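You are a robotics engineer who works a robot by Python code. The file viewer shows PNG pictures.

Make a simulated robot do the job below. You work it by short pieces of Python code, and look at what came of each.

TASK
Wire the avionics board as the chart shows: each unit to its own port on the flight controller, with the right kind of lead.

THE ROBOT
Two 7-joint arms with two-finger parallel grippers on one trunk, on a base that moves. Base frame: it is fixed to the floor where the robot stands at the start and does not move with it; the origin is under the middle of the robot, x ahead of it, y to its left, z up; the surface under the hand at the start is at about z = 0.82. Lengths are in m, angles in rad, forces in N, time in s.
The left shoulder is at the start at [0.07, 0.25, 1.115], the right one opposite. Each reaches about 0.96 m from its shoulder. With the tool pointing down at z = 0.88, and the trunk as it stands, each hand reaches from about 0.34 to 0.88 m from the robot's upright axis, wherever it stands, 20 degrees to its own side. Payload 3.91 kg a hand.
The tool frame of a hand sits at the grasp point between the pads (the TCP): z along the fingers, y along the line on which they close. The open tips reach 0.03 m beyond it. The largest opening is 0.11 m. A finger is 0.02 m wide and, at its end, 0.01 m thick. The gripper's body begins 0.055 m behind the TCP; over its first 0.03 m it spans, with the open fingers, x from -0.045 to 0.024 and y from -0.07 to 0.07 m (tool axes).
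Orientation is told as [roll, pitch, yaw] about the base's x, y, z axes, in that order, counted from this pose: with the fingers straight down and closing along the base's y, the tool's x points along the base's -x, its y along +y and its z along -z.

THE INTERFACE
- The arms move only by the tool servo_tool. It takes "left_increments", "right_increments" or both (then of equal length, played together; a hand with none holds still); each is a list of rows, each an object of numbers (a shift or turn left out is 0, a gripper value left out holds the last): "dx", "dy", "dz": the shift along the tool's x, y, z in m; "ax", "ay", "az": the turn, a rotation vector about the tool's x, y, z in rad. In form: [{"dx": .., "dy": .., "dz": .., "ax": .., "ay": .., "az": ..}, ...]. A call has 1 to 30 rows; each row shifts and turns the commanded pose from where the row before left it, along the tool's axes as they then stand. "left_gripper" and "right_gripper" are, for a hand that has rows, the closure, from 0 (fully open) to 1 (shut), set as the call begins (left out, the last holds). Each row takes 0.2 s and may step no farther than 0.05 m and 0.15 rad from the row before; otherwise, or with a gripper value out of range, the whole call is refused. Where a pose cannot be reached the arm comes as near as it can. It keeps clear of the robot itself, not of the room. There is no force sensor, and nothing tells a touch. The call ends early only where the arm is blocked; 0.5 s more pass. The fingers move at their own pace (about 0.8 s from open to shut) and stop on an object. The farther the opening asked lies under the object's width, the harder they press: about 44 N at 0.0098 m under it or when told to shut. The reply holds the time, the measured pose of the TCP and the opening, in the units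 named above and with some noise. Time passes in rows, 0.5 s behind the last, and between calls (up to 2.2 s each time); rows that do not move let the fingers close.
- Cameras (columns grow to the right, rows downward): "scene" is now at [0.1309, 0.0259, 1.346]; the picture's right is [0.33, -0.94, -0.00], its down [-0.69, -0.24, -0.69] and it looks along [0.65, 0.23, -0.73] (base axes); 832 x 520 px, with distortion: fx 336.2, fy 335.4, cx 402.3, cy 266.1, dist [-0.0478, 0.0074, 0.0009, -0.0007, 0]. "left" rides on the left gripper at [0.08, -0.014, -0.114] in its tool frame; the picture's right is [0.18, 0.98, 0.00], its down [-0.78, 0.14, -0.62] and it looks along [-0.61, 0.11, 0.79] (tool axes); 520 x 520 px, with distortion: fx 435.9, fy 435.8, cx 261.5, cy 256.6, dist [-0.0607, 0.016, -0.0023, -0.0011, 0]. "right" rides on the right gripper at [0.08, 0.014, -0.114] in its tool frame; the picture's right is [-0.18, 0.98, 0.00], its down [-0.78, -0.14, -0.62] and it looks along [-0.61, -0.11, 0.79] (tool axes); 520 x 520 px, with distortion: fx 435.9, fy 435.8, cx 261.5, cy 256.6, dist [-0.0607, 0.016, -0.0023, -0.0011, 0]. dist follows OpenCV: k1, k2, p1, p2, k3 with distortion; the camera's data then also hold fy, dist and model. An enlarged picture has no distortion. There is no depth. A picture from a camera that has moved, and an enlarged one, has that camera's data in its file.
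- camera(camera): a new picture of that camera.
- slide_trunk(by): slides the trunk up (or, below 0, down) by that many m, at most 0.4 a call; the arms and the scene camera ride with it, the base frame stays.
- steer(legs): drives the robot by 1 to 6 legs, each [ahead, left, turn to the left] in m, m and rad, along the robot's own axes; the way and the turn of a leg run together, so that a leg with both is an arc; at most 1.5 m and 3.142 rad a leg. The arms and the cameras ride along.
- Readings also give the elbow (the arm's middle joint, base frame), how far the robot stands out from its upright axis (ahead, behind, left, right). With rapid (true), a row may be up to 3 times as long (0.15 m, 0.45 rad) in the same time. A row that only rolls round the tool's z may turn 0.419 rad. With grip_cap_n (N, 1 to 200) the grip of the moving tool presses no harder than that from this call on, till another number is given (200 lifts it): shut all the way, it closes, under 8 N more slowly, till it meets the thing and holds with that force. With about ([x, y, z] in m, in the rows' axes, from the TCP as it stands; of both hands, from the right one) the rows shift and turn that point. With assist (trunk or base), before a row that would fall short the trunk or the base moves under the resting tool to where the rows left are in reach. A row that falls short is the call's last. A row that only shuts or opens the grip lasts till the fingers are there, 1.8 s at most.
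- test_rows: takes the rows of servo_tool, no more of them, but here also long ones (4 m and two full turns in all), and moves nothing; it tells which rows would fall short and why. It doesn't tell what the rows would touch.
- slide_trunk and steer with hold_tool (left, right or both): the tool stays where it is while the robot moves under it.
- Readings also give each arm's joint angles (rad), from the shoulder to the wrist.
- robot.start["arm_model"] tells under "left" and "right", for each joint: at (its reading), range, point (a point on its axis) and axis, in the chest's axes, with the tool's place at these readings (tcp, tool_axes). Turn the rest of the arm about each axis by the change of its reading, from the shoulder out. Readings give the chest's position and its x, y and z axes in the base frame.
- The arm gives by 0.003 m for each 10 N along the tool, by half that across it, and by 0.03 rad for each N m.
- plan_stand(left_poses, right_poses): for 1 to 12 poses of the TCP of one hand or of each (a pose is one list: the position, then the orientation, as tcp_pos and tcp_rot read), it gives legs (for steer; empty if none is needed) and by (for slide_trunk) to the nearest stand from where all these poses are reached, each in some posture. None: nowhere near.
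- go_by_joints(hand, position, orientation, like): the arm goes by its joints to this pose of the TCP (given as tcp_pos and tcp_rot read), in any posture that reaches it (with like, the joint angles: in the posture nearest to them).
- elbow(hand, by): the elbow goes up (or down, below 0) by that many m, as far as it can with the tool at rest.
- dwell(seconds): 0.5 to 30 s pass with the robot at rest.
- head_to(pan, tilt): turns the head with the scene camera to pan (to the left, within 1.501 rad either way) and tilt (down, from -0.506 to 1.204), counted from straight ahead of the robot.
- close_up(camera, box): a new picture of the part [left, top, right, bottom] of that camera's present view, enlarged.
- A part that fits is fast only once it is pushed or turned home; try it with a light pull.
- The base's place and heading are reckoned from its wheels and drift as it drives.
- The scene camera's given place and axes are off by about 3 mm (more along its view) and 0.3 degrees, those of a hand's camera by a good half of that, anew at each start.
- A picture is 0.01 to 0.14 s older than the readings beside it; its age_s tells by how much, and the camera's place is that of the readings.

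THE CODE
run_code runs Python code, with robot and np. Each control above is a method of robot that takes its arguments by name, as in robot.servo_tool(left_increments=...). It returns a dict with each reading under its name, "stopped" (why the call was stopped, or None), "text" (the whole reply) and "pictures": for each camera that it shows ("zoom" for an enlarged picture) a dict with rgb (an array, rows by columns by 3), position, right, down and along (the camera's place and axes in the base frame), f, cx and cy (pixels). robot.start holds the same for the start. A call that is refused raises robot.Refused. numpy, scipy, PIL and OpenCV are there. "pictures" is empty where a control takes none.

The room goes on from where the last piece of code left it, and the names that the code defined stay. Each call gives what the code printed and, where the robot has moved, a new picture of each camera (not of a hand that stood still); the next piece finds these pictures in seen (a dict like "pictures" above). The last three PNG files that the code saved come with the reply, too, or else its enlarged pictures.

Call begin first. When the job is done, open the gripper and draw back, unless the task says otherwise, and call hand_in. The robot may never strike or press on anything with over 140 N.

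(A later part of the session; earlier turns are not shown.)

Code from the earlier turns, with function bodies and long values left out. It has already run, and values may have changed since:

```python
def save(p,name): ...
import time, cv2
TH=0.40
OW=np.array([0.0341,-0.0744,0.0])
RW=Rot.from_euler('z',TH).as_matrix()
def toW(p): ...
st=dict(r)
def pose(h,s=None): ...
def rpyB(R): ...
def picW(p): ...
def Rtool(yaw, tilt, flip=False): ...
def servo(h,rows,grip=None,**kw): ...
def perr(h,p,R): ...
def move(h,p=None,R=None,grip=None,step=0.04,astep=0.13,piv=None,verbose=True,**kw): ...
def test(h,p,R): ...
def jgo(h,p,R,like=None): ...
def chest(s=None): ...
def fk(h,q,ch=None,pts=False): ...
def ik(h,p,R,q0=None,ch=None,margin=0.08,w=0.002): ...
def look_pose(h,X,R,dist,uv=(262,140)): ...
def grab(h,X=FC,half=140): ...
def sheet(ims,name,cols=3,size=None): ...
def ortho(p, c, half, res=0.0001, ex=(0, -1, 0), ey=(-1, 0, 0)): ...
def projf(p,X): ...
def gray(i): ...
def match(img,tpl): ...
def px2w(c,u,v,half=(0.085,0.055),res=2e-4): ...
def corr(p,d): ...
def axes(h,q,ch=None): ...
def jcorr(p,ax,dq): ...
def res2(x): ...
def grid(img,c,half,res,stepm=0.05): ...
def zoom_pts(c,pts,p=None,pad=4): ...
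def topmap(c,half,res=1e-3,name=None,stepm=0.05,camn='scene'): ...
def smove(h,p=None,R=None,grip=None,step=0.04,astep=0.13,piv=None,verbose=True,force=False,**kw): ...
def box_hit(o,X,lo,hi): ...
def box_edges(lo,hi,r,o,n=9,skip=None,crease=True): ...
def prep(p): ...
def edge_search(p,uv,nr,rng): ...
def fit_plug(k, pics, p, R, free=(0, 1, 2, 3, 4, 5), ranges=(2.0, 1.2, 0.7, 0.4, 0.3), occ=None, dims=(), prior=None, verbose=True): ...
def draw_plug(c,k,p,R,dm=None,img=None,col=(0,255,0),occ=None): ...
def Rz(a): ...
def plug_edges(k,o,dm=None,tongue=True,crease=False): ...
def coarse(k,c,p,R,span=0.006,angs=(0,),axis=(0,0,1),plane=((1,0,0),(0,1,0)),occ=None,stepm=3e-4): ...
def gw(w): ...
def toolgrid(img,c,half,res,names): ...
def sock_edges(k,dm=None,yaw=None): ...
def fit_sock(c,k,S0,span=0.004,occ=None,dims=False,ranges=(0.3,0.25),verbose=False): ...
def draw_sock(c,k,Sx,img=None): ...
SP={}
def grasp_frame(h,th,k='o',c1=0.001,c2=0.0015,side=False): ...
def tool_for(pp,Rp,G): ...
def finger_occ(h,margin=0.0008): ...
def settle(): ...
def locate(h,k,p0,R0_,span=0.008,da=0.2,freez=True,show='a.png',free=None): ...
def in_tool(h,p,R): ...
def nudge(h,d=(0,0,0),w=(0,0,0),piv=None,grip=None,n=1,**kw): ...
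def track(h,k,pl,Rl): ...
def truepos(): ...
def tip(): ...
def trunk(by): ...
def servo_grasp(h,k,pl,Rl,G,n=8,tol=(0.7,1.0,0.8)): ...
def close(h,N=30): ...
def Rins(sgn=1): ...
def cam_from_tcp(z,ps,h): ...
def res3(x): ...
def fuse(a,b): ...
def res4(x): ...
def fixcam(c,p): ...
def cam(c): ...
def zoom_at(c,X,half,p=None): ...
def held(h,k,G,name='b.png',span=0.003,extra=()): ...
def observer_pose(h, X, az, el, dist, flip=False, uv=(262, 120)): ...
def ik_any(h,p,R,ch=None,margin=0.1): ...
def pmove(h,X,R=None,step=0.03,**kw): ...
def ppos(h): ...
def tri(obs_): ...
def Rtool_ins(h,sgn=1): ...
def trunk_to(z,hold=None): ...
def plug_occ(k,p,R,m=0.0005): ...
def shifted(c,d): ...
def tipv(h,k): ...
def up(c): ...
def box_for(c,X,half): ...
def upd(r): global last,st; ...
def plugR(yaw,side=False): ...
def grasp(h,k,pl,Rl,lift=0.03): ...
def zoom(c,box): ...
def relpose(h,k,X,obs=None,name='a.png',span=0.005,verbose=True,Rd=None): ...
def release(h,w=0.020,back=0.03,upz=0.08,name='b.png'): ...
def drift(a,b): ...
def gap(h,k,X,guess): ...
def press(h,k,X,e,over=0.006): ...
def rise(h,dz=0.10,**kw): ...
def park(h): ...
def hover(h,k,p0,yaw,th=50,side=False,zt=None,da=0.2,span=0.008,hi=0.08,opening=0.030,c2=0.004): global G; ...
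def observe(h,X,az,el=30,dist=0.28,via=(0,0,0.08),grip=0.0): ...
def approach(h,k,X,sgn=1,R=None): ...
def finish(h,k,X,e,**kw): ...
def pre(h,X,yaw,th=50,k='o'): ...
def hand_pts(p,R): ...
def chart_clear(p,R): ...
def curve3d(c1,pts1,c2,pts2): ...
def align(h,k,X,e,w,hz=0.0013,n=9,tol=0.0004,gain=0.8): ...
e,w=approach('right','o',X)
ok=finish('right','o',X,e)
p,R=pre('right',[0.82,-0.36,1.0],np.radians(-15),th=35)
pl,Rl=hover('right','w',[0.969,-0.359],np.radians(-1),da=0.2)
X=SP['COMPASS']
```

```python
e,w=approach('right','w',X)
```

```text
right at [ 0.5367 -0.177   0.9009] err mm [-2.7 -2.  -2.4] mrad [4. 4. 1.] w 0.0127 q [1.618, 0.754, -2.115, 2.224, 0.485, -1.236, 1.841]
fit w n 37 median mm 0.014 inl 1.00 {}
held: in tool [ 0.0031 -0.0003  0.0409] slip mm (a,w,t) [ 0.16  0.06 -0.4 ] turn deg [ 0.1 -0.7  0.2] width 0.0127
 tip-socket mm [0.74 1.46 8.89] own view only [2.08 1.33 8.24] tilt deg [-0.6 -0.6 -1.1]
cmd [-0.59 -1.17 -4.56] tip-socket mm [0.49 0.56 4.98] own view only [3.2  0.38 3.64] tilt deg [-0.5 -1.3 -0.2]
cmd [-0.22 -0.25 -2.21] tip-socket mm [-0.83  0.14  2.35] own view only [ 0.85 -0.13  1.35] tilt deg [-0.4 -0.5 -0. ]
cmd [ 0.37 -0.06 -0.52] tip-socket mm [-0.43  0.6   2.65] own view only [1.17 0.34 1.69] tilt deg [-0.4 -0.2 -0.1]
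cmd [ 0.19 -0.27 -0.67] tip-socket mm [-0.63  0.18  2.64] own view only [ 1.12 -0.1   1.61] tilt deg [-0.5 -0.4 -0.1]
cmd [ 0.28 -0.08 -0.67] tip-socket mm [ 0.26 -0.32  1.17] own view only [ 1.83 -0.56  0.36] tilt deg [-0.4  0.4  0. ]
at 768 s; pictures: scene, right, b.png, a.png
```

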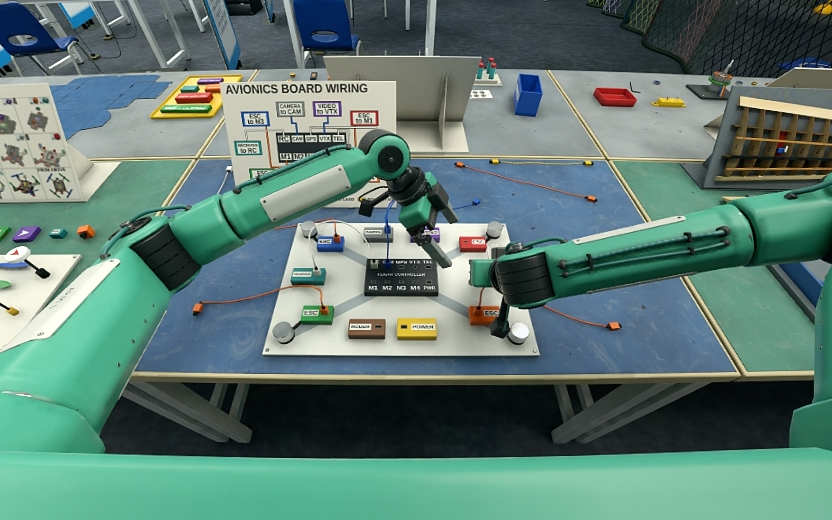

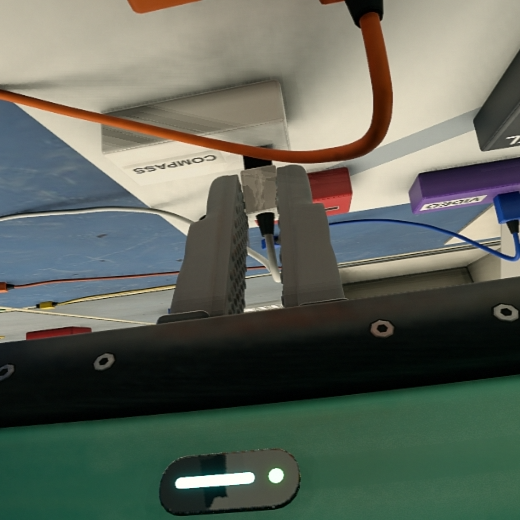

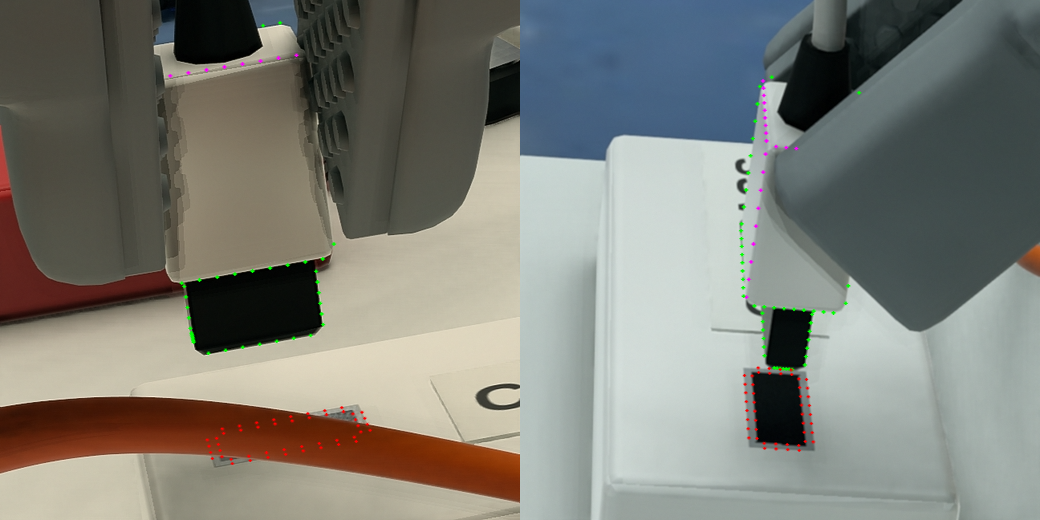

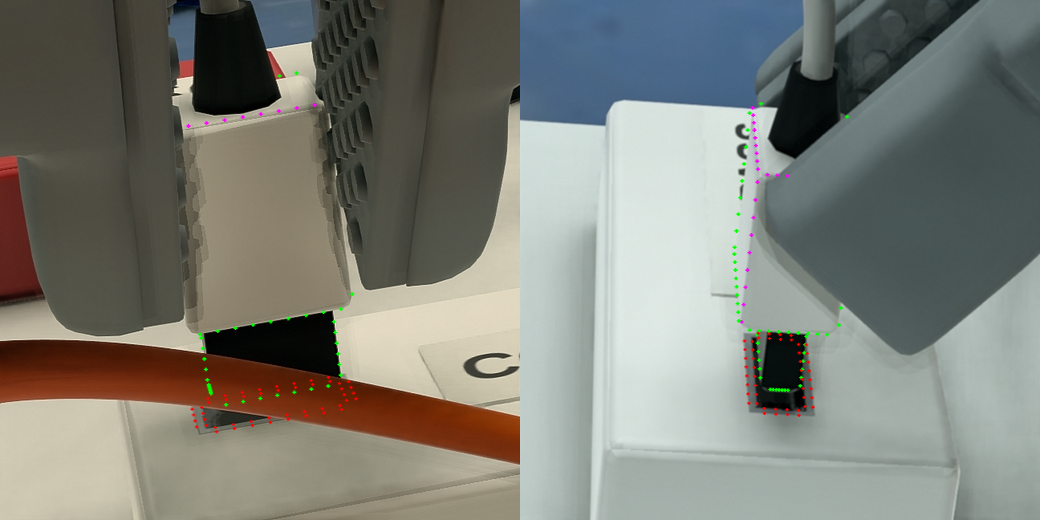

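```python
ok=finish('right','w',X,e)
if ok:
    rise('left',0.12); park('left'); rise('right',0.11); park('right')
    topmap([0.69,-0.20,0.832],(0.42,0.34),7e-4,'c.png')
```

```text
gap mm 4.82
gap mm -0.64
gap mm -0.91 overtravel 0.0080
light pull: gap mm -0.75
ok True
released gap -0.73
at 784 s; pictures: scene, right, left, a.png, b.png, c.png
```

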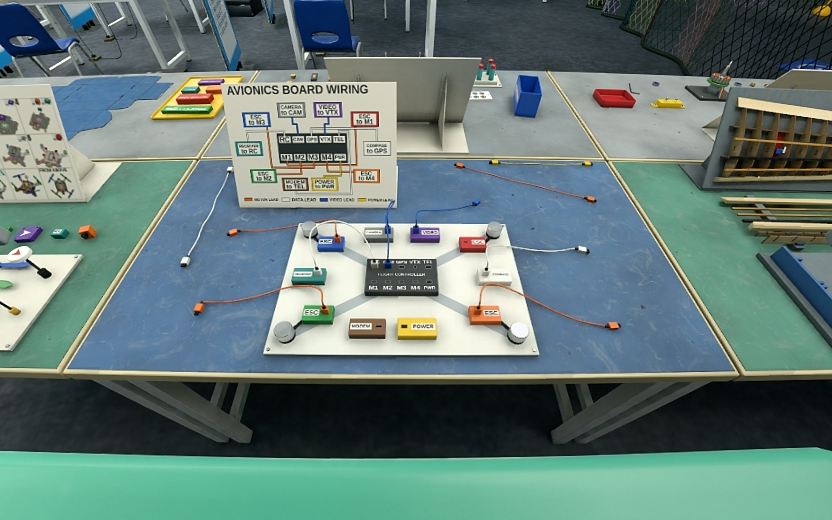

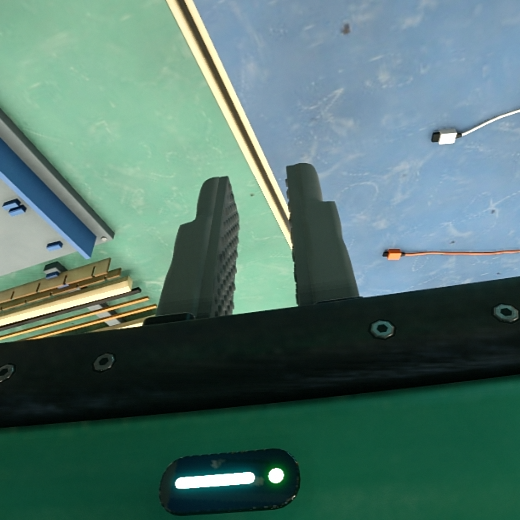

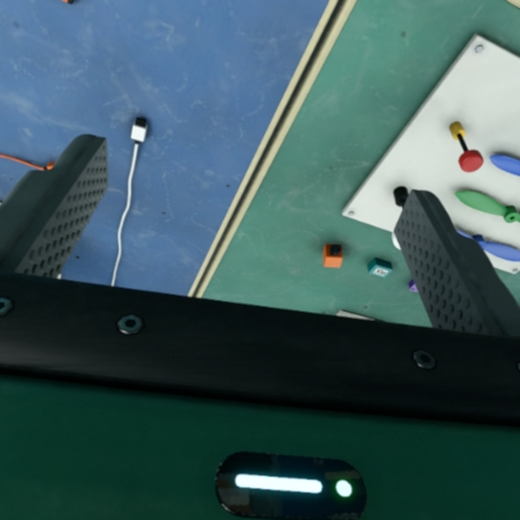

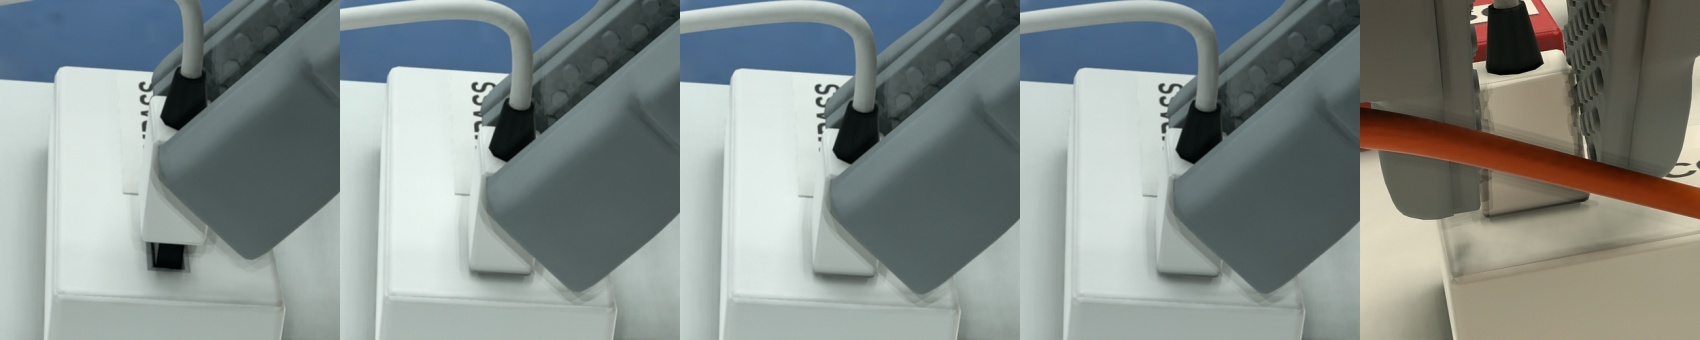

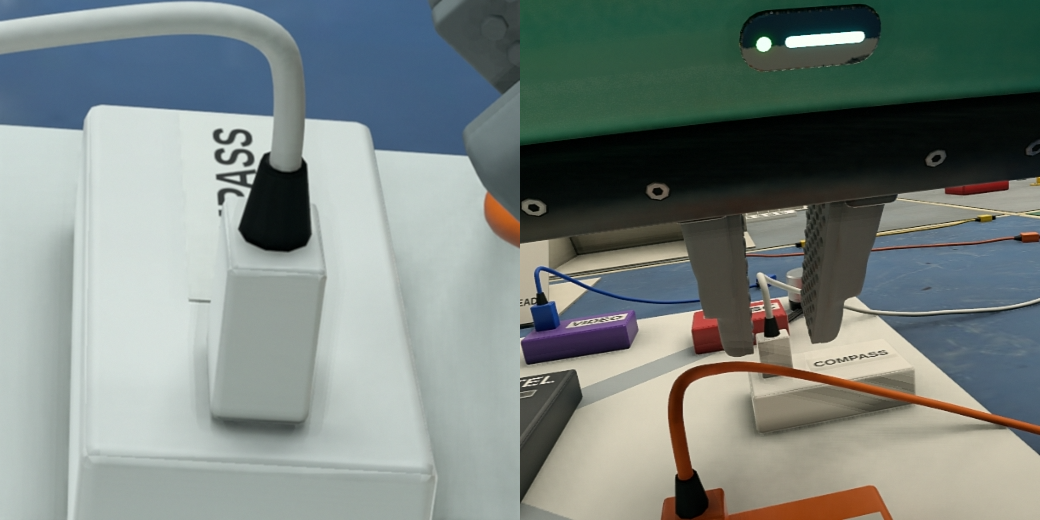

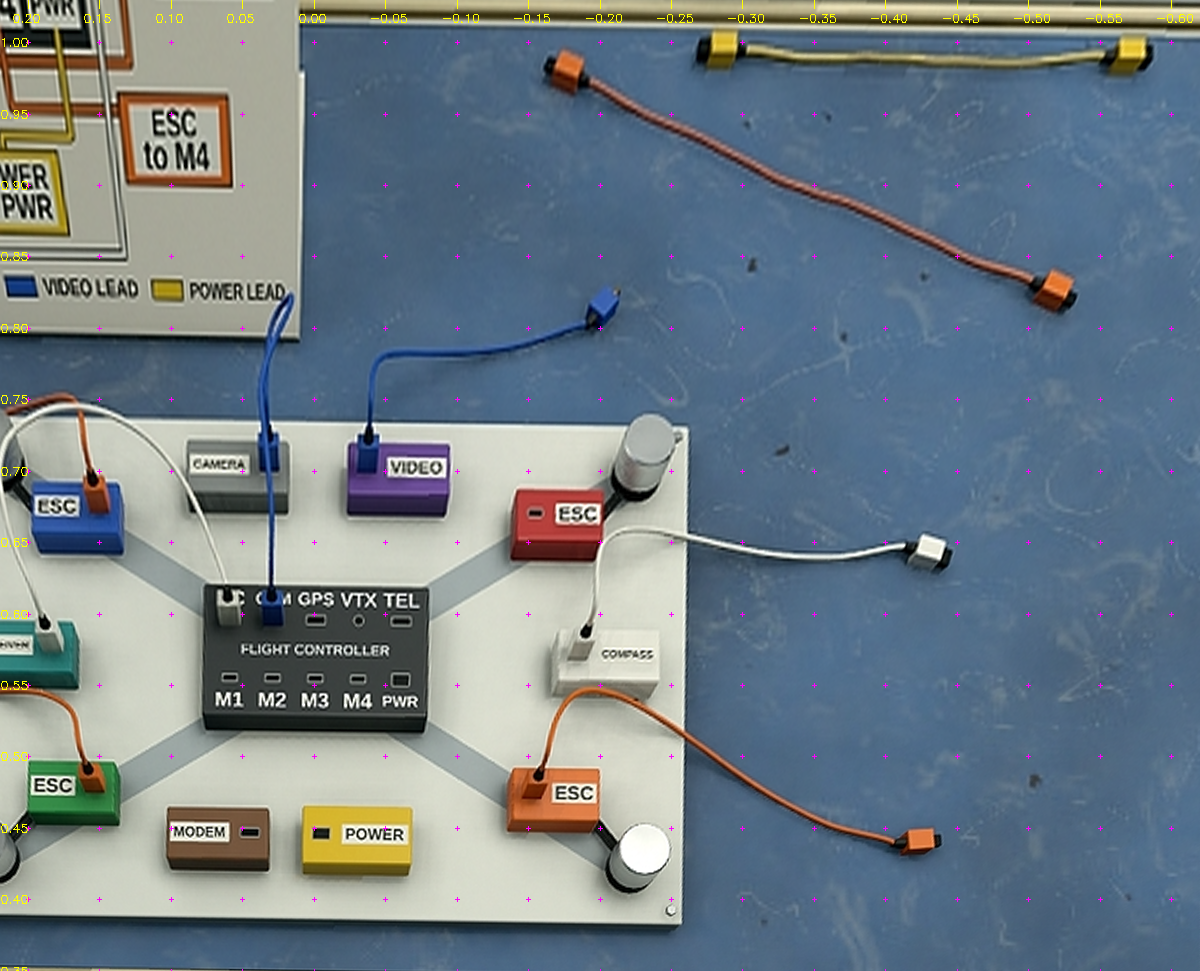

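```python
ims=[];cs=[]
for p_,R_ in (([0.36,0.42,1.08],Rtool(np.radians(-115),0.15)),([0.33,0.42,1.08],Rtool(np.radians(-115),0.7))):
    try:
        smove('left',p_,R_); c=cam('left'); cs.append(c); im=c['rgb'].copy()
        for x in (0.1,0.2,0.3):
            for z in (0.3,0.8):
                u,v=projf(c,[x,0,z])[0]; cv2.drawMarker(im,(int(u),int(v)),(255,0,0),cv2.MARKER_CROSS,9,1)
        ims.append(im[::-1,::-1])
    except Exception as ex: print(ex)
sheet(ims,'a.png'); print(st['stands out'])
```

```text
left at [0.3586 0.4209 1.078 ] err mm [ 1.4 -0.9  2. ] mrad [ 5.  8. -4.] w 0.1093 q [1.257, 1.635, -1.051, 2.265, 1.864, -1.674, -1.337]
left at [0.3301 0.419  1.0797] err mm [-0.1  1.   0.3] mrad [-0. -6.  3.] w 0.1093 q [1.239, 1.724, -1.192, 2.098, 2.34, -1.623, -1.597]
[0.443, 0.29, 0.718, 0.713]
at 790 s; pictures: scene, left, a.png
```

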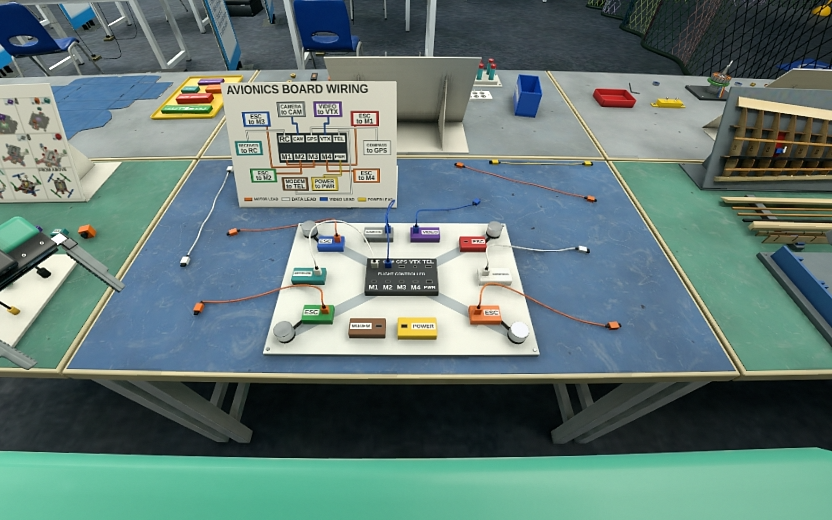

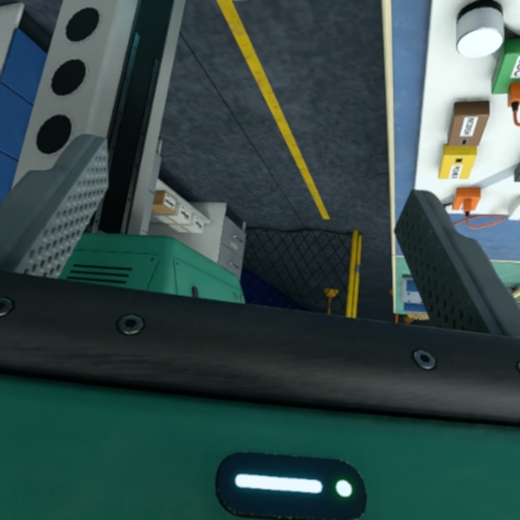

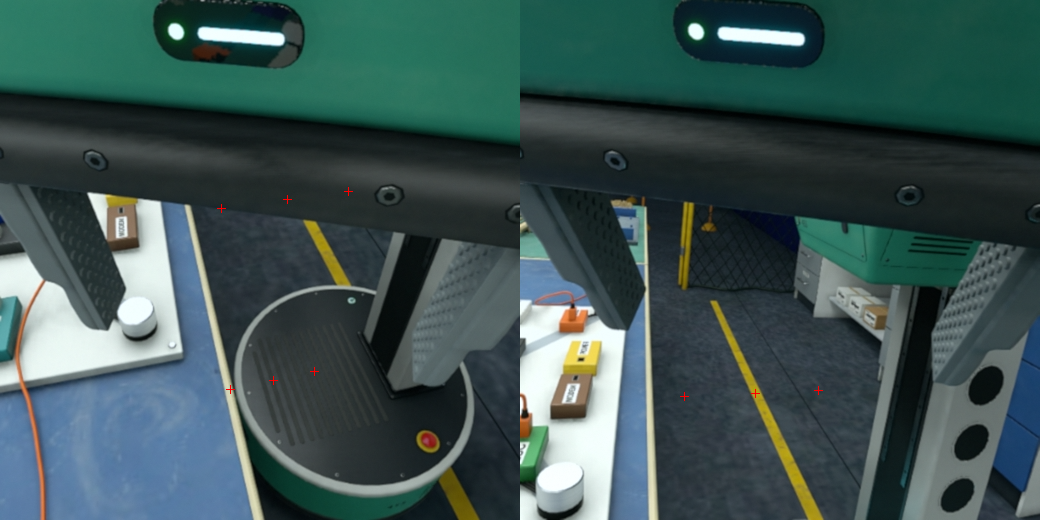

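```python
park('left')
RP=np.array([[0.437,0.078,0.85],[0.436,-0.04,0.85],[0.468,0.178,0.85],[0.464,-0.178,0.85],[0.564,0.21,0.85],[0.558,-0.212,0.85],[0.526,0.0,0.85]])
def board_pic(): return zoom_pts('scene',[[0.40,0.25,0.85],[0.40,-0.25,0.85],[0.62,0.25,0.85],[0.62,-0.25,0.85]])
zb=board_pic(); TPL=[gray(ortho(zb,x,(0.02,0.010),3e-4)) for x in RP]
def register(apply=True):
    global OW,TH,RW
    z=board_pic(); A=[];B=[]
    for x,t in zip(RP,TPL):
        dx,dy,s=match(gray(ortho(z,x,(0.02+0.021,0.010+0.021),3e-4)),t); d=np.array([-dy,-dx])*3e-4; print(np.round(d*1e3,1),round(s,2),end=' | ')
        if s>0.75: A.append(x[:2]); B.append(x[:2]+d)
    A=np.array(A);B=np.array(B); a=A-A.mean(0); b=B-B.mean(0); an=np.arctan2((a[:,0]*b[:,1]-a[:,1]*b[:,0]).sum(),(a*b).sum())
    t=np.r_[B.mean(0)-Rz(an)[:2,:2]@A.mean(0),0]; print('\nturn mrad %.1f'%(an*1e3),'shift at centre mm',np.round((B.mean(0)-A.mean(0))*1e3,1))
    if apply: OW=OW+RW@t; TH=TH+an; RW=Rz(TH)
def base_xy():
    x,y,a=st['robot x, y, heading']; return np.r_[toW([x,y,0])[:2],a-TH]
def drive_to(x,y):
    b=base_xy(); d=Rz(-b[2])[:2,:2]@(np.array([x,y])-b[:2]); r=upd(robot.steer(legs=[[float(d[0]),float(d[1]),0.0]])); print('base',base_xy())
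smove('right',[0.42,-0.45,1.15],Rtool(0.3,0.1),grip=gw(0.03),verbose=False)
smove('left',[0.36,0.50,1.17],Rtool(0.2,0.1),verbose=False)
drive_to(0.22,-0.12)
upd(robot.head_to(pan=-0.3,tilt=0.85))
for X_,yaw in (([0.83,-0.527,0.8245],-112),([0.99,-0.168,0.8245],68),([1.0,-0.275,0.8245],90)):
    p,R=pre('right',X_,np.radians(yaw)); print(yaw,ik_any('right',p,R),test('right',p,R)[:150])
```

```text
base [ 0.2178 -0.1168 -0.008 ]
-112 [ 1.5596  0.4634 -2.2341  1.2204 -1.7097  1.736   2.7219] every row is in reach
68 [ 1.3104  0.4605 -1.7396  1.0902 -0.8444  0.5669 -1.0832] every row is in reach
90 [ 1.2539  0.3451 -1.5401  0.4929 -0.7291  1.2711 -1.7121] every row is in reach
at 800 s; pictures: scene, right, left, 1447_zoom.png
```

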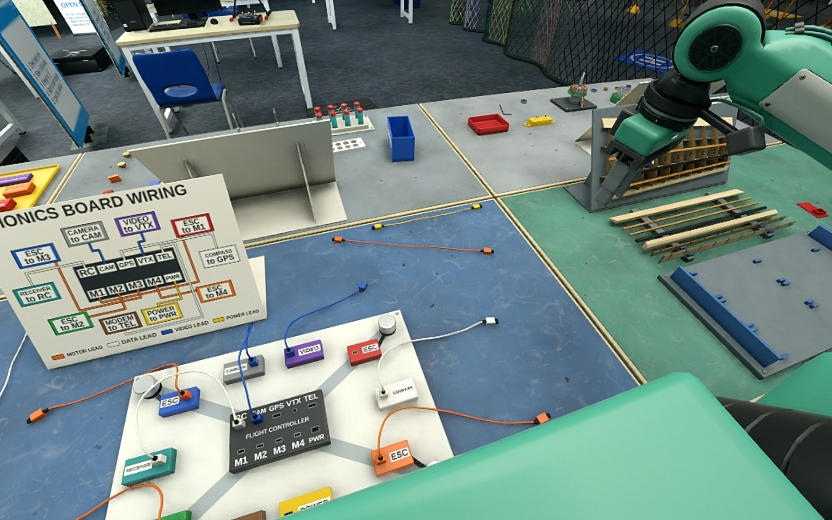

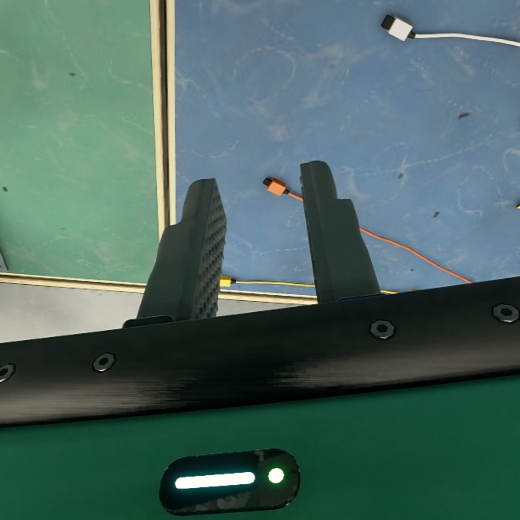

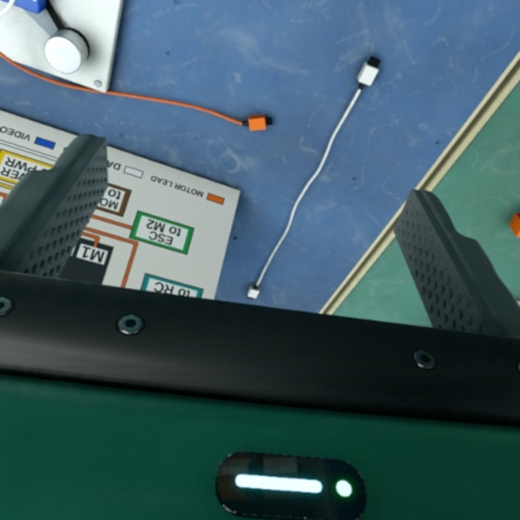

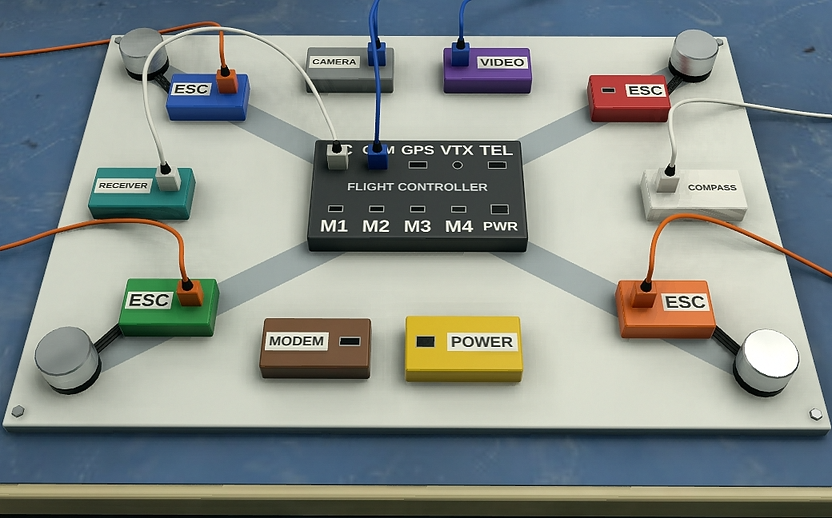

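```python
topmap([0.92,-0.36,0.8295],(0.26,0.12),5e-4,'b.png')
smove('right',[0.75,-0.40,1.12],Rtool(-0.8,0.0),verbose=False)
p,R=pre('right',[0.90,-0.25,1.0],np.radians(72),th=35); smove('right',p,R)
pl,Rl=hover('right','o',[0.99,-0.169],np.radians(68),da=0.25,span=0.012)
```

```text
right at [ 0.8904 -0.2765  1.0322] err mm [ 0.5 -1.5 -4.5] mrad [-7. -1.  3.] w 0.03 q [1.71, 0.764, -1.799, 1.595, 1.995, -0.895, 2.559]
right at [ 0.9784 -0.2013  0.9268] err mm [-1.   1.3  2. ] mrad [6. 1. 0.] w 0.03 q [1.4, 0.532, -1.663, 1.232, 2.112, -0.637, 2.292]
fit o n 74 median mm 0.030 inl 1.00 {}
plug fixed-z [ 0.9903 -0.1719  0.8245] free [ 0.9905 -0.1712  0.8228] yaw deg 66.2 a_z 0.000
at 807 s; pictures: scene, right, b.png, a.png
```

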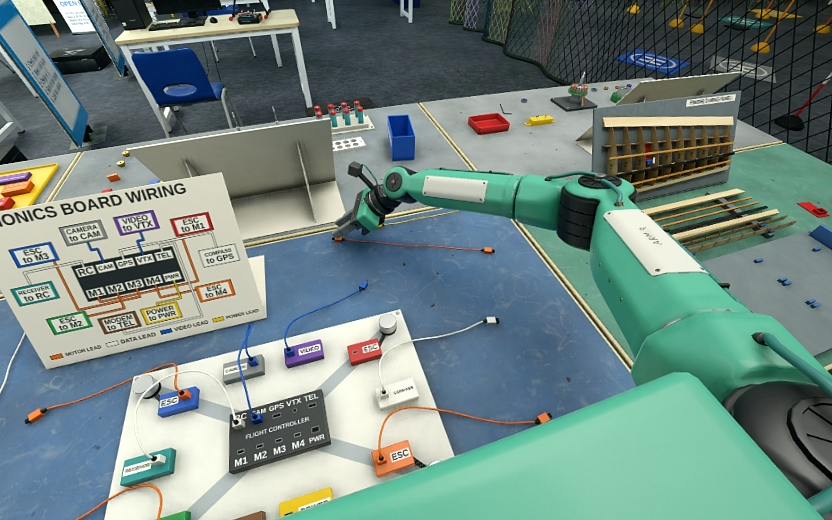

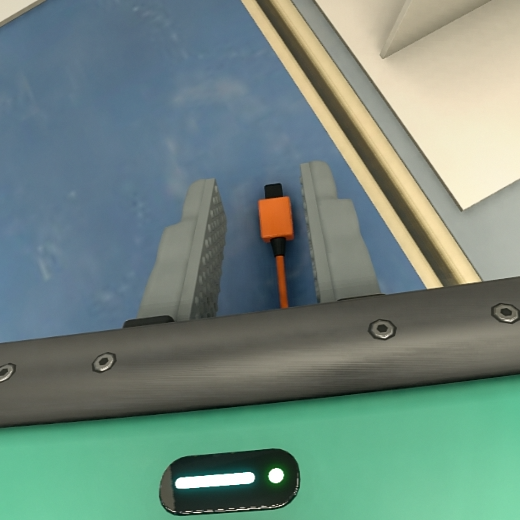

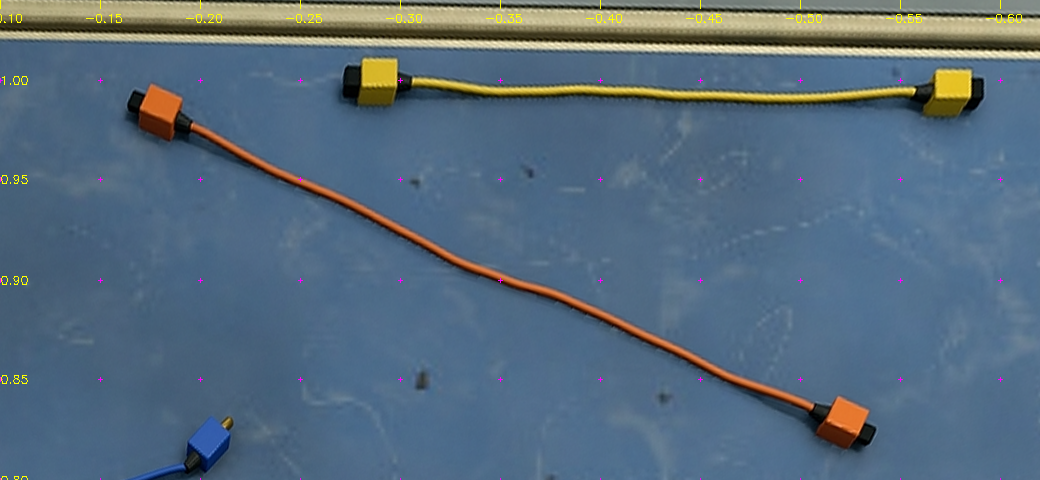

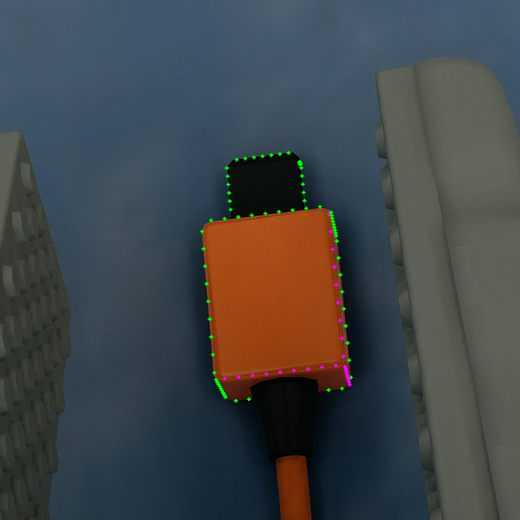

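```python
grasp('right','o',pl,Rl,lift=0.04)
pmove('right',[0.94,-0.25,0.98],Rtool(np.radians(-100),-0.3),verbose=False)
pmove('right',[0.89,-0.33,1.02],Rtool(np.radians(-50),0.2))
drive_to(0.0,0.0)
upd(robot.head_to(pan=0.0,tilt=0.9)); settle()
register(); print(ppos('right'))
```

```text
grasp err a,side,z mm [ 0.4  0.  -6.5] mrad [-0.  0. -5.]
 grasp err a,side,z mm [ 0.1  1.2 -1.1] mrad [-0.  0. -5.]
 grasp err a,side,z mm [-0.2 -0.3  0. ] mrad [ 1.  1. -5.]
fit o n 38 median mm 0.021 inl 1.00 {}
held: in tool [0.0029 0.     0.0405] slip mm (a,w,t) [-0.48 -0.04  0.54] turn deg [-0.  -1.3 -0.1] width 0.013
right at [ 0.8861 -0.3244  1.0632] err mm [ 0.5 -1.7 -2.9] mrad [ 1.  1. -4.] w 0.0129 q [1.923, 0.564, -1.972, 1.546, 1.677, -1.419, 1.789]
base [-0.0017  0.0032 -0.007 ]
[-0.4 -0.2] 0.97 | [-0.8 -0.1] 0.97 | [ 0.1 -0.3] 0.98 | [-1.4 -0.2] 0.96 | [ 0.2 -0.7] 0.93 | [-1.6 -0.6] 0.95 | [-0.7 -0.5] 0.98 | 
turn mrad -4.1 shift at centre mm [-0.7 -0.4]
[ 0.6759 -0.2112  1.0235]
at 821 s; pictures: scene, right, left, a.png, b.png
```

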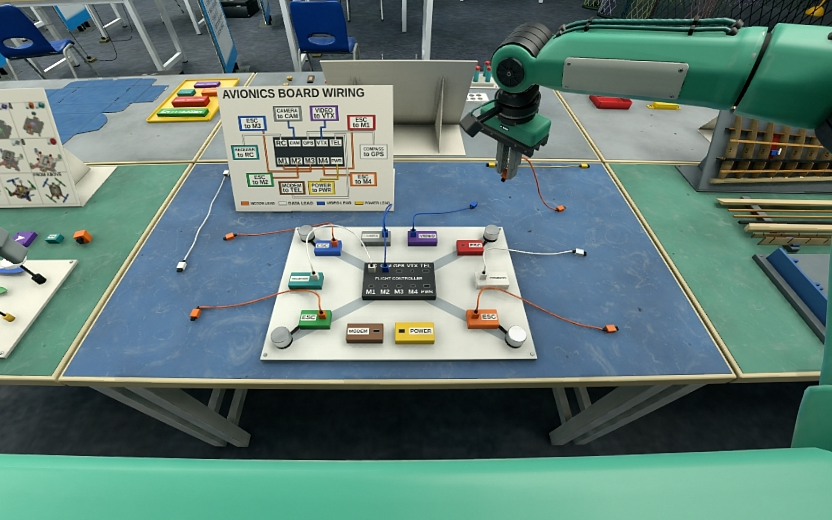

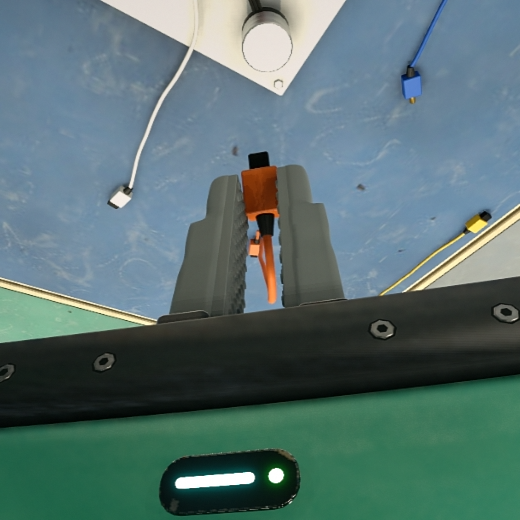

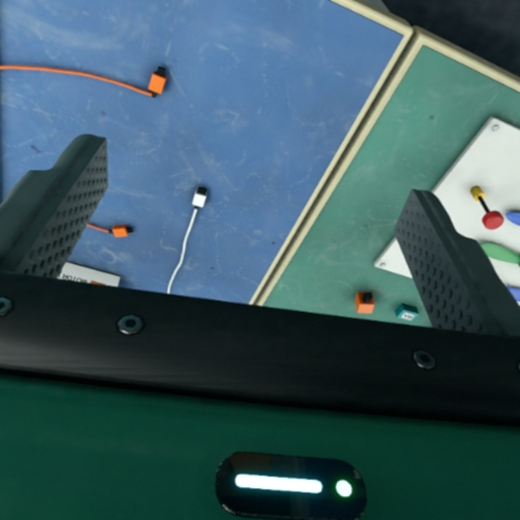

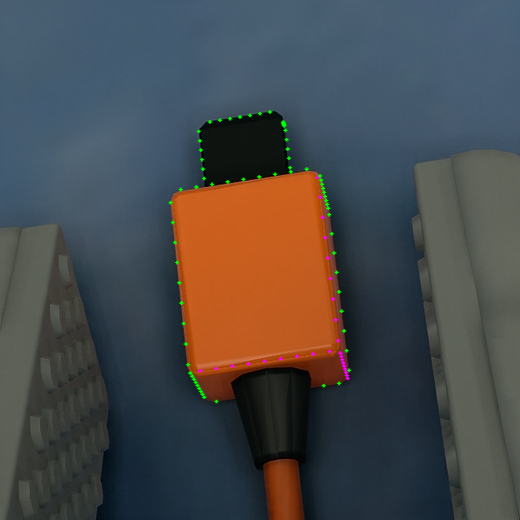

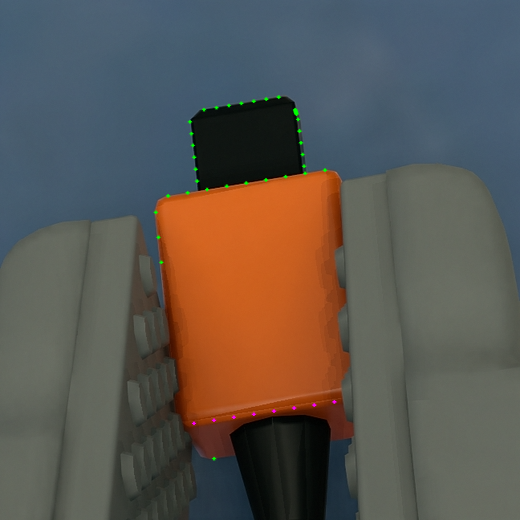

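```python
X=SP['RED']
pmove('right',X+[0,0,0.07],Rtool_ins('right'),step=0.02)
smove('left',[0.55,0.20,1.14],Rtool(-0.9,0.3),verbose=False)
observe('left',X,95,el=36,dist=0.29,via=(0,0.03,0.08))
e,w=approach('right','o',X)
```

```text
right at [ 0.6286 -0.1505  0.9511] err mm [0.2 0.2 1.3] mrad [-1. -4.  3.] w 0.0129 q [1.819, 0.581, -2.175, 1.99, 0.749, -1.058, 1.773]
left at [ 0.6382 -0.048   0.9656] err mm [2.2 2.1 2.3] mrad [-1. -5. -2.] w 0.1093 q [1.1, 0.319, -1.077, 1.511, 1.353, -1.307, -0.463]
right at [ 0.6313 -0.151   0.9011] err mm [-2.4  0.7 -2.7] mrad [-3.  1. -5.] w 0.0129 q [1.724, 0.56, -2.196, 1.941, 0.637, -1.037, 1.827]
fit o n 37 median mm 0.011 inl 1.00 {}
held: in tool [0.003  0.0001 0.0404] slip mm (a,w,t) [-0.02 -0.11  0.16] turn deg [-0.  -0.6 -0.4] width 0.0129
 tip-socket mm [ 1.17 -0.54  9.5 ] own view only [ 1.39 -0.58  9.33] tilt deg [ 0.6 -1.9  0.3]
cmd [-0.52  0.24 -4.92] tip-socket mm [-0.41  0.69  5.12] own view only [1.17 0.51 4.15] tilt deg [0.5 0.  0.3]
cmd [ 0.18 -0.31 -2.29] tip-socket mm [-1.15  1.23  2.76] own view only [-0.5   1.16  2.26] tilt deg [0.5 0.1 0.3]
cmd [ 0.92 -0.99 -0.73] tip-socket mm [-0.14  0.19  2.35] own view only [1.06 0.06 1.58] tilt deg [0.4 0.2 0.3]
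at 833 s; pictures: scene, right, left, b.png, a.png
```

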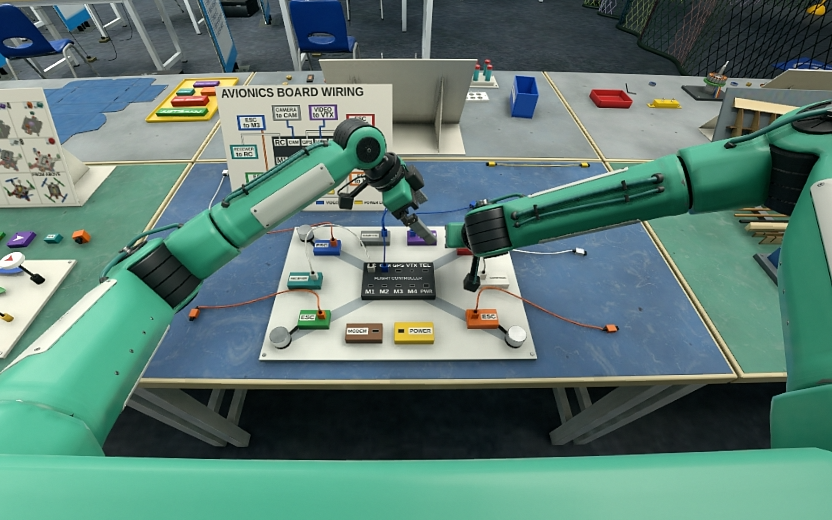

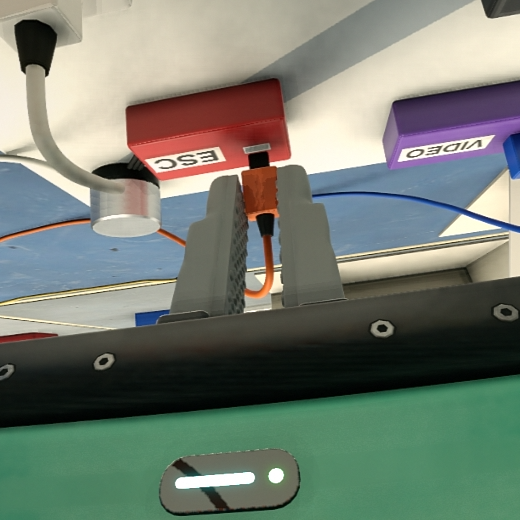

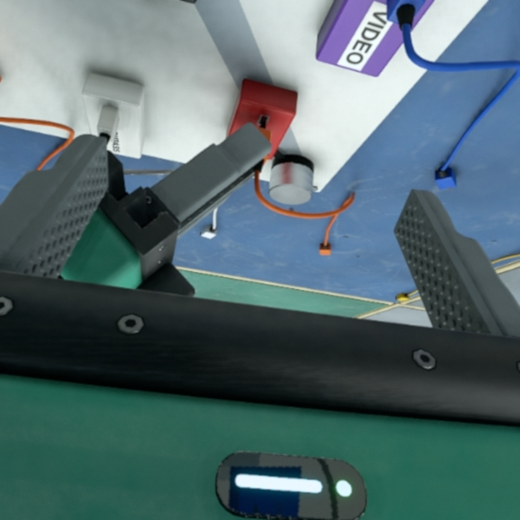

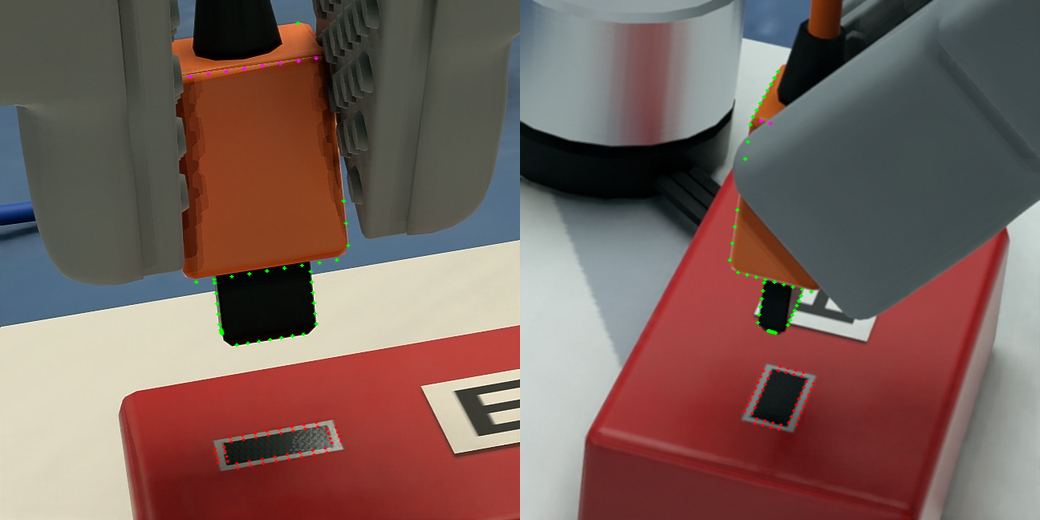

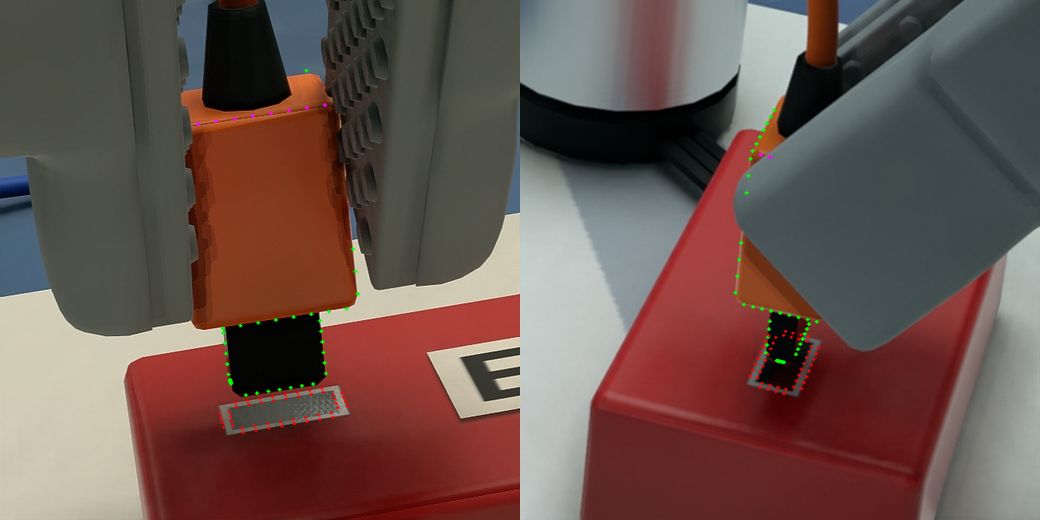

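```python
ok=finish('right','o',X,e)
if ok:
    rise('left',0.12); park('left'); rise('right',0.12); park('right')
    topmap([0.64,-0.20,0.8295],(0.36,0.26),6e-4,'c.png')
```

```text
gap mm 4.87
gap mm -0.30
gap mm -0.45 overtravel 0.0080
light pull: gap mm -0.39
ok True
released gap -0.65
at 850 s; pictures: scene, right, left, a.png, b.png, c.png
```

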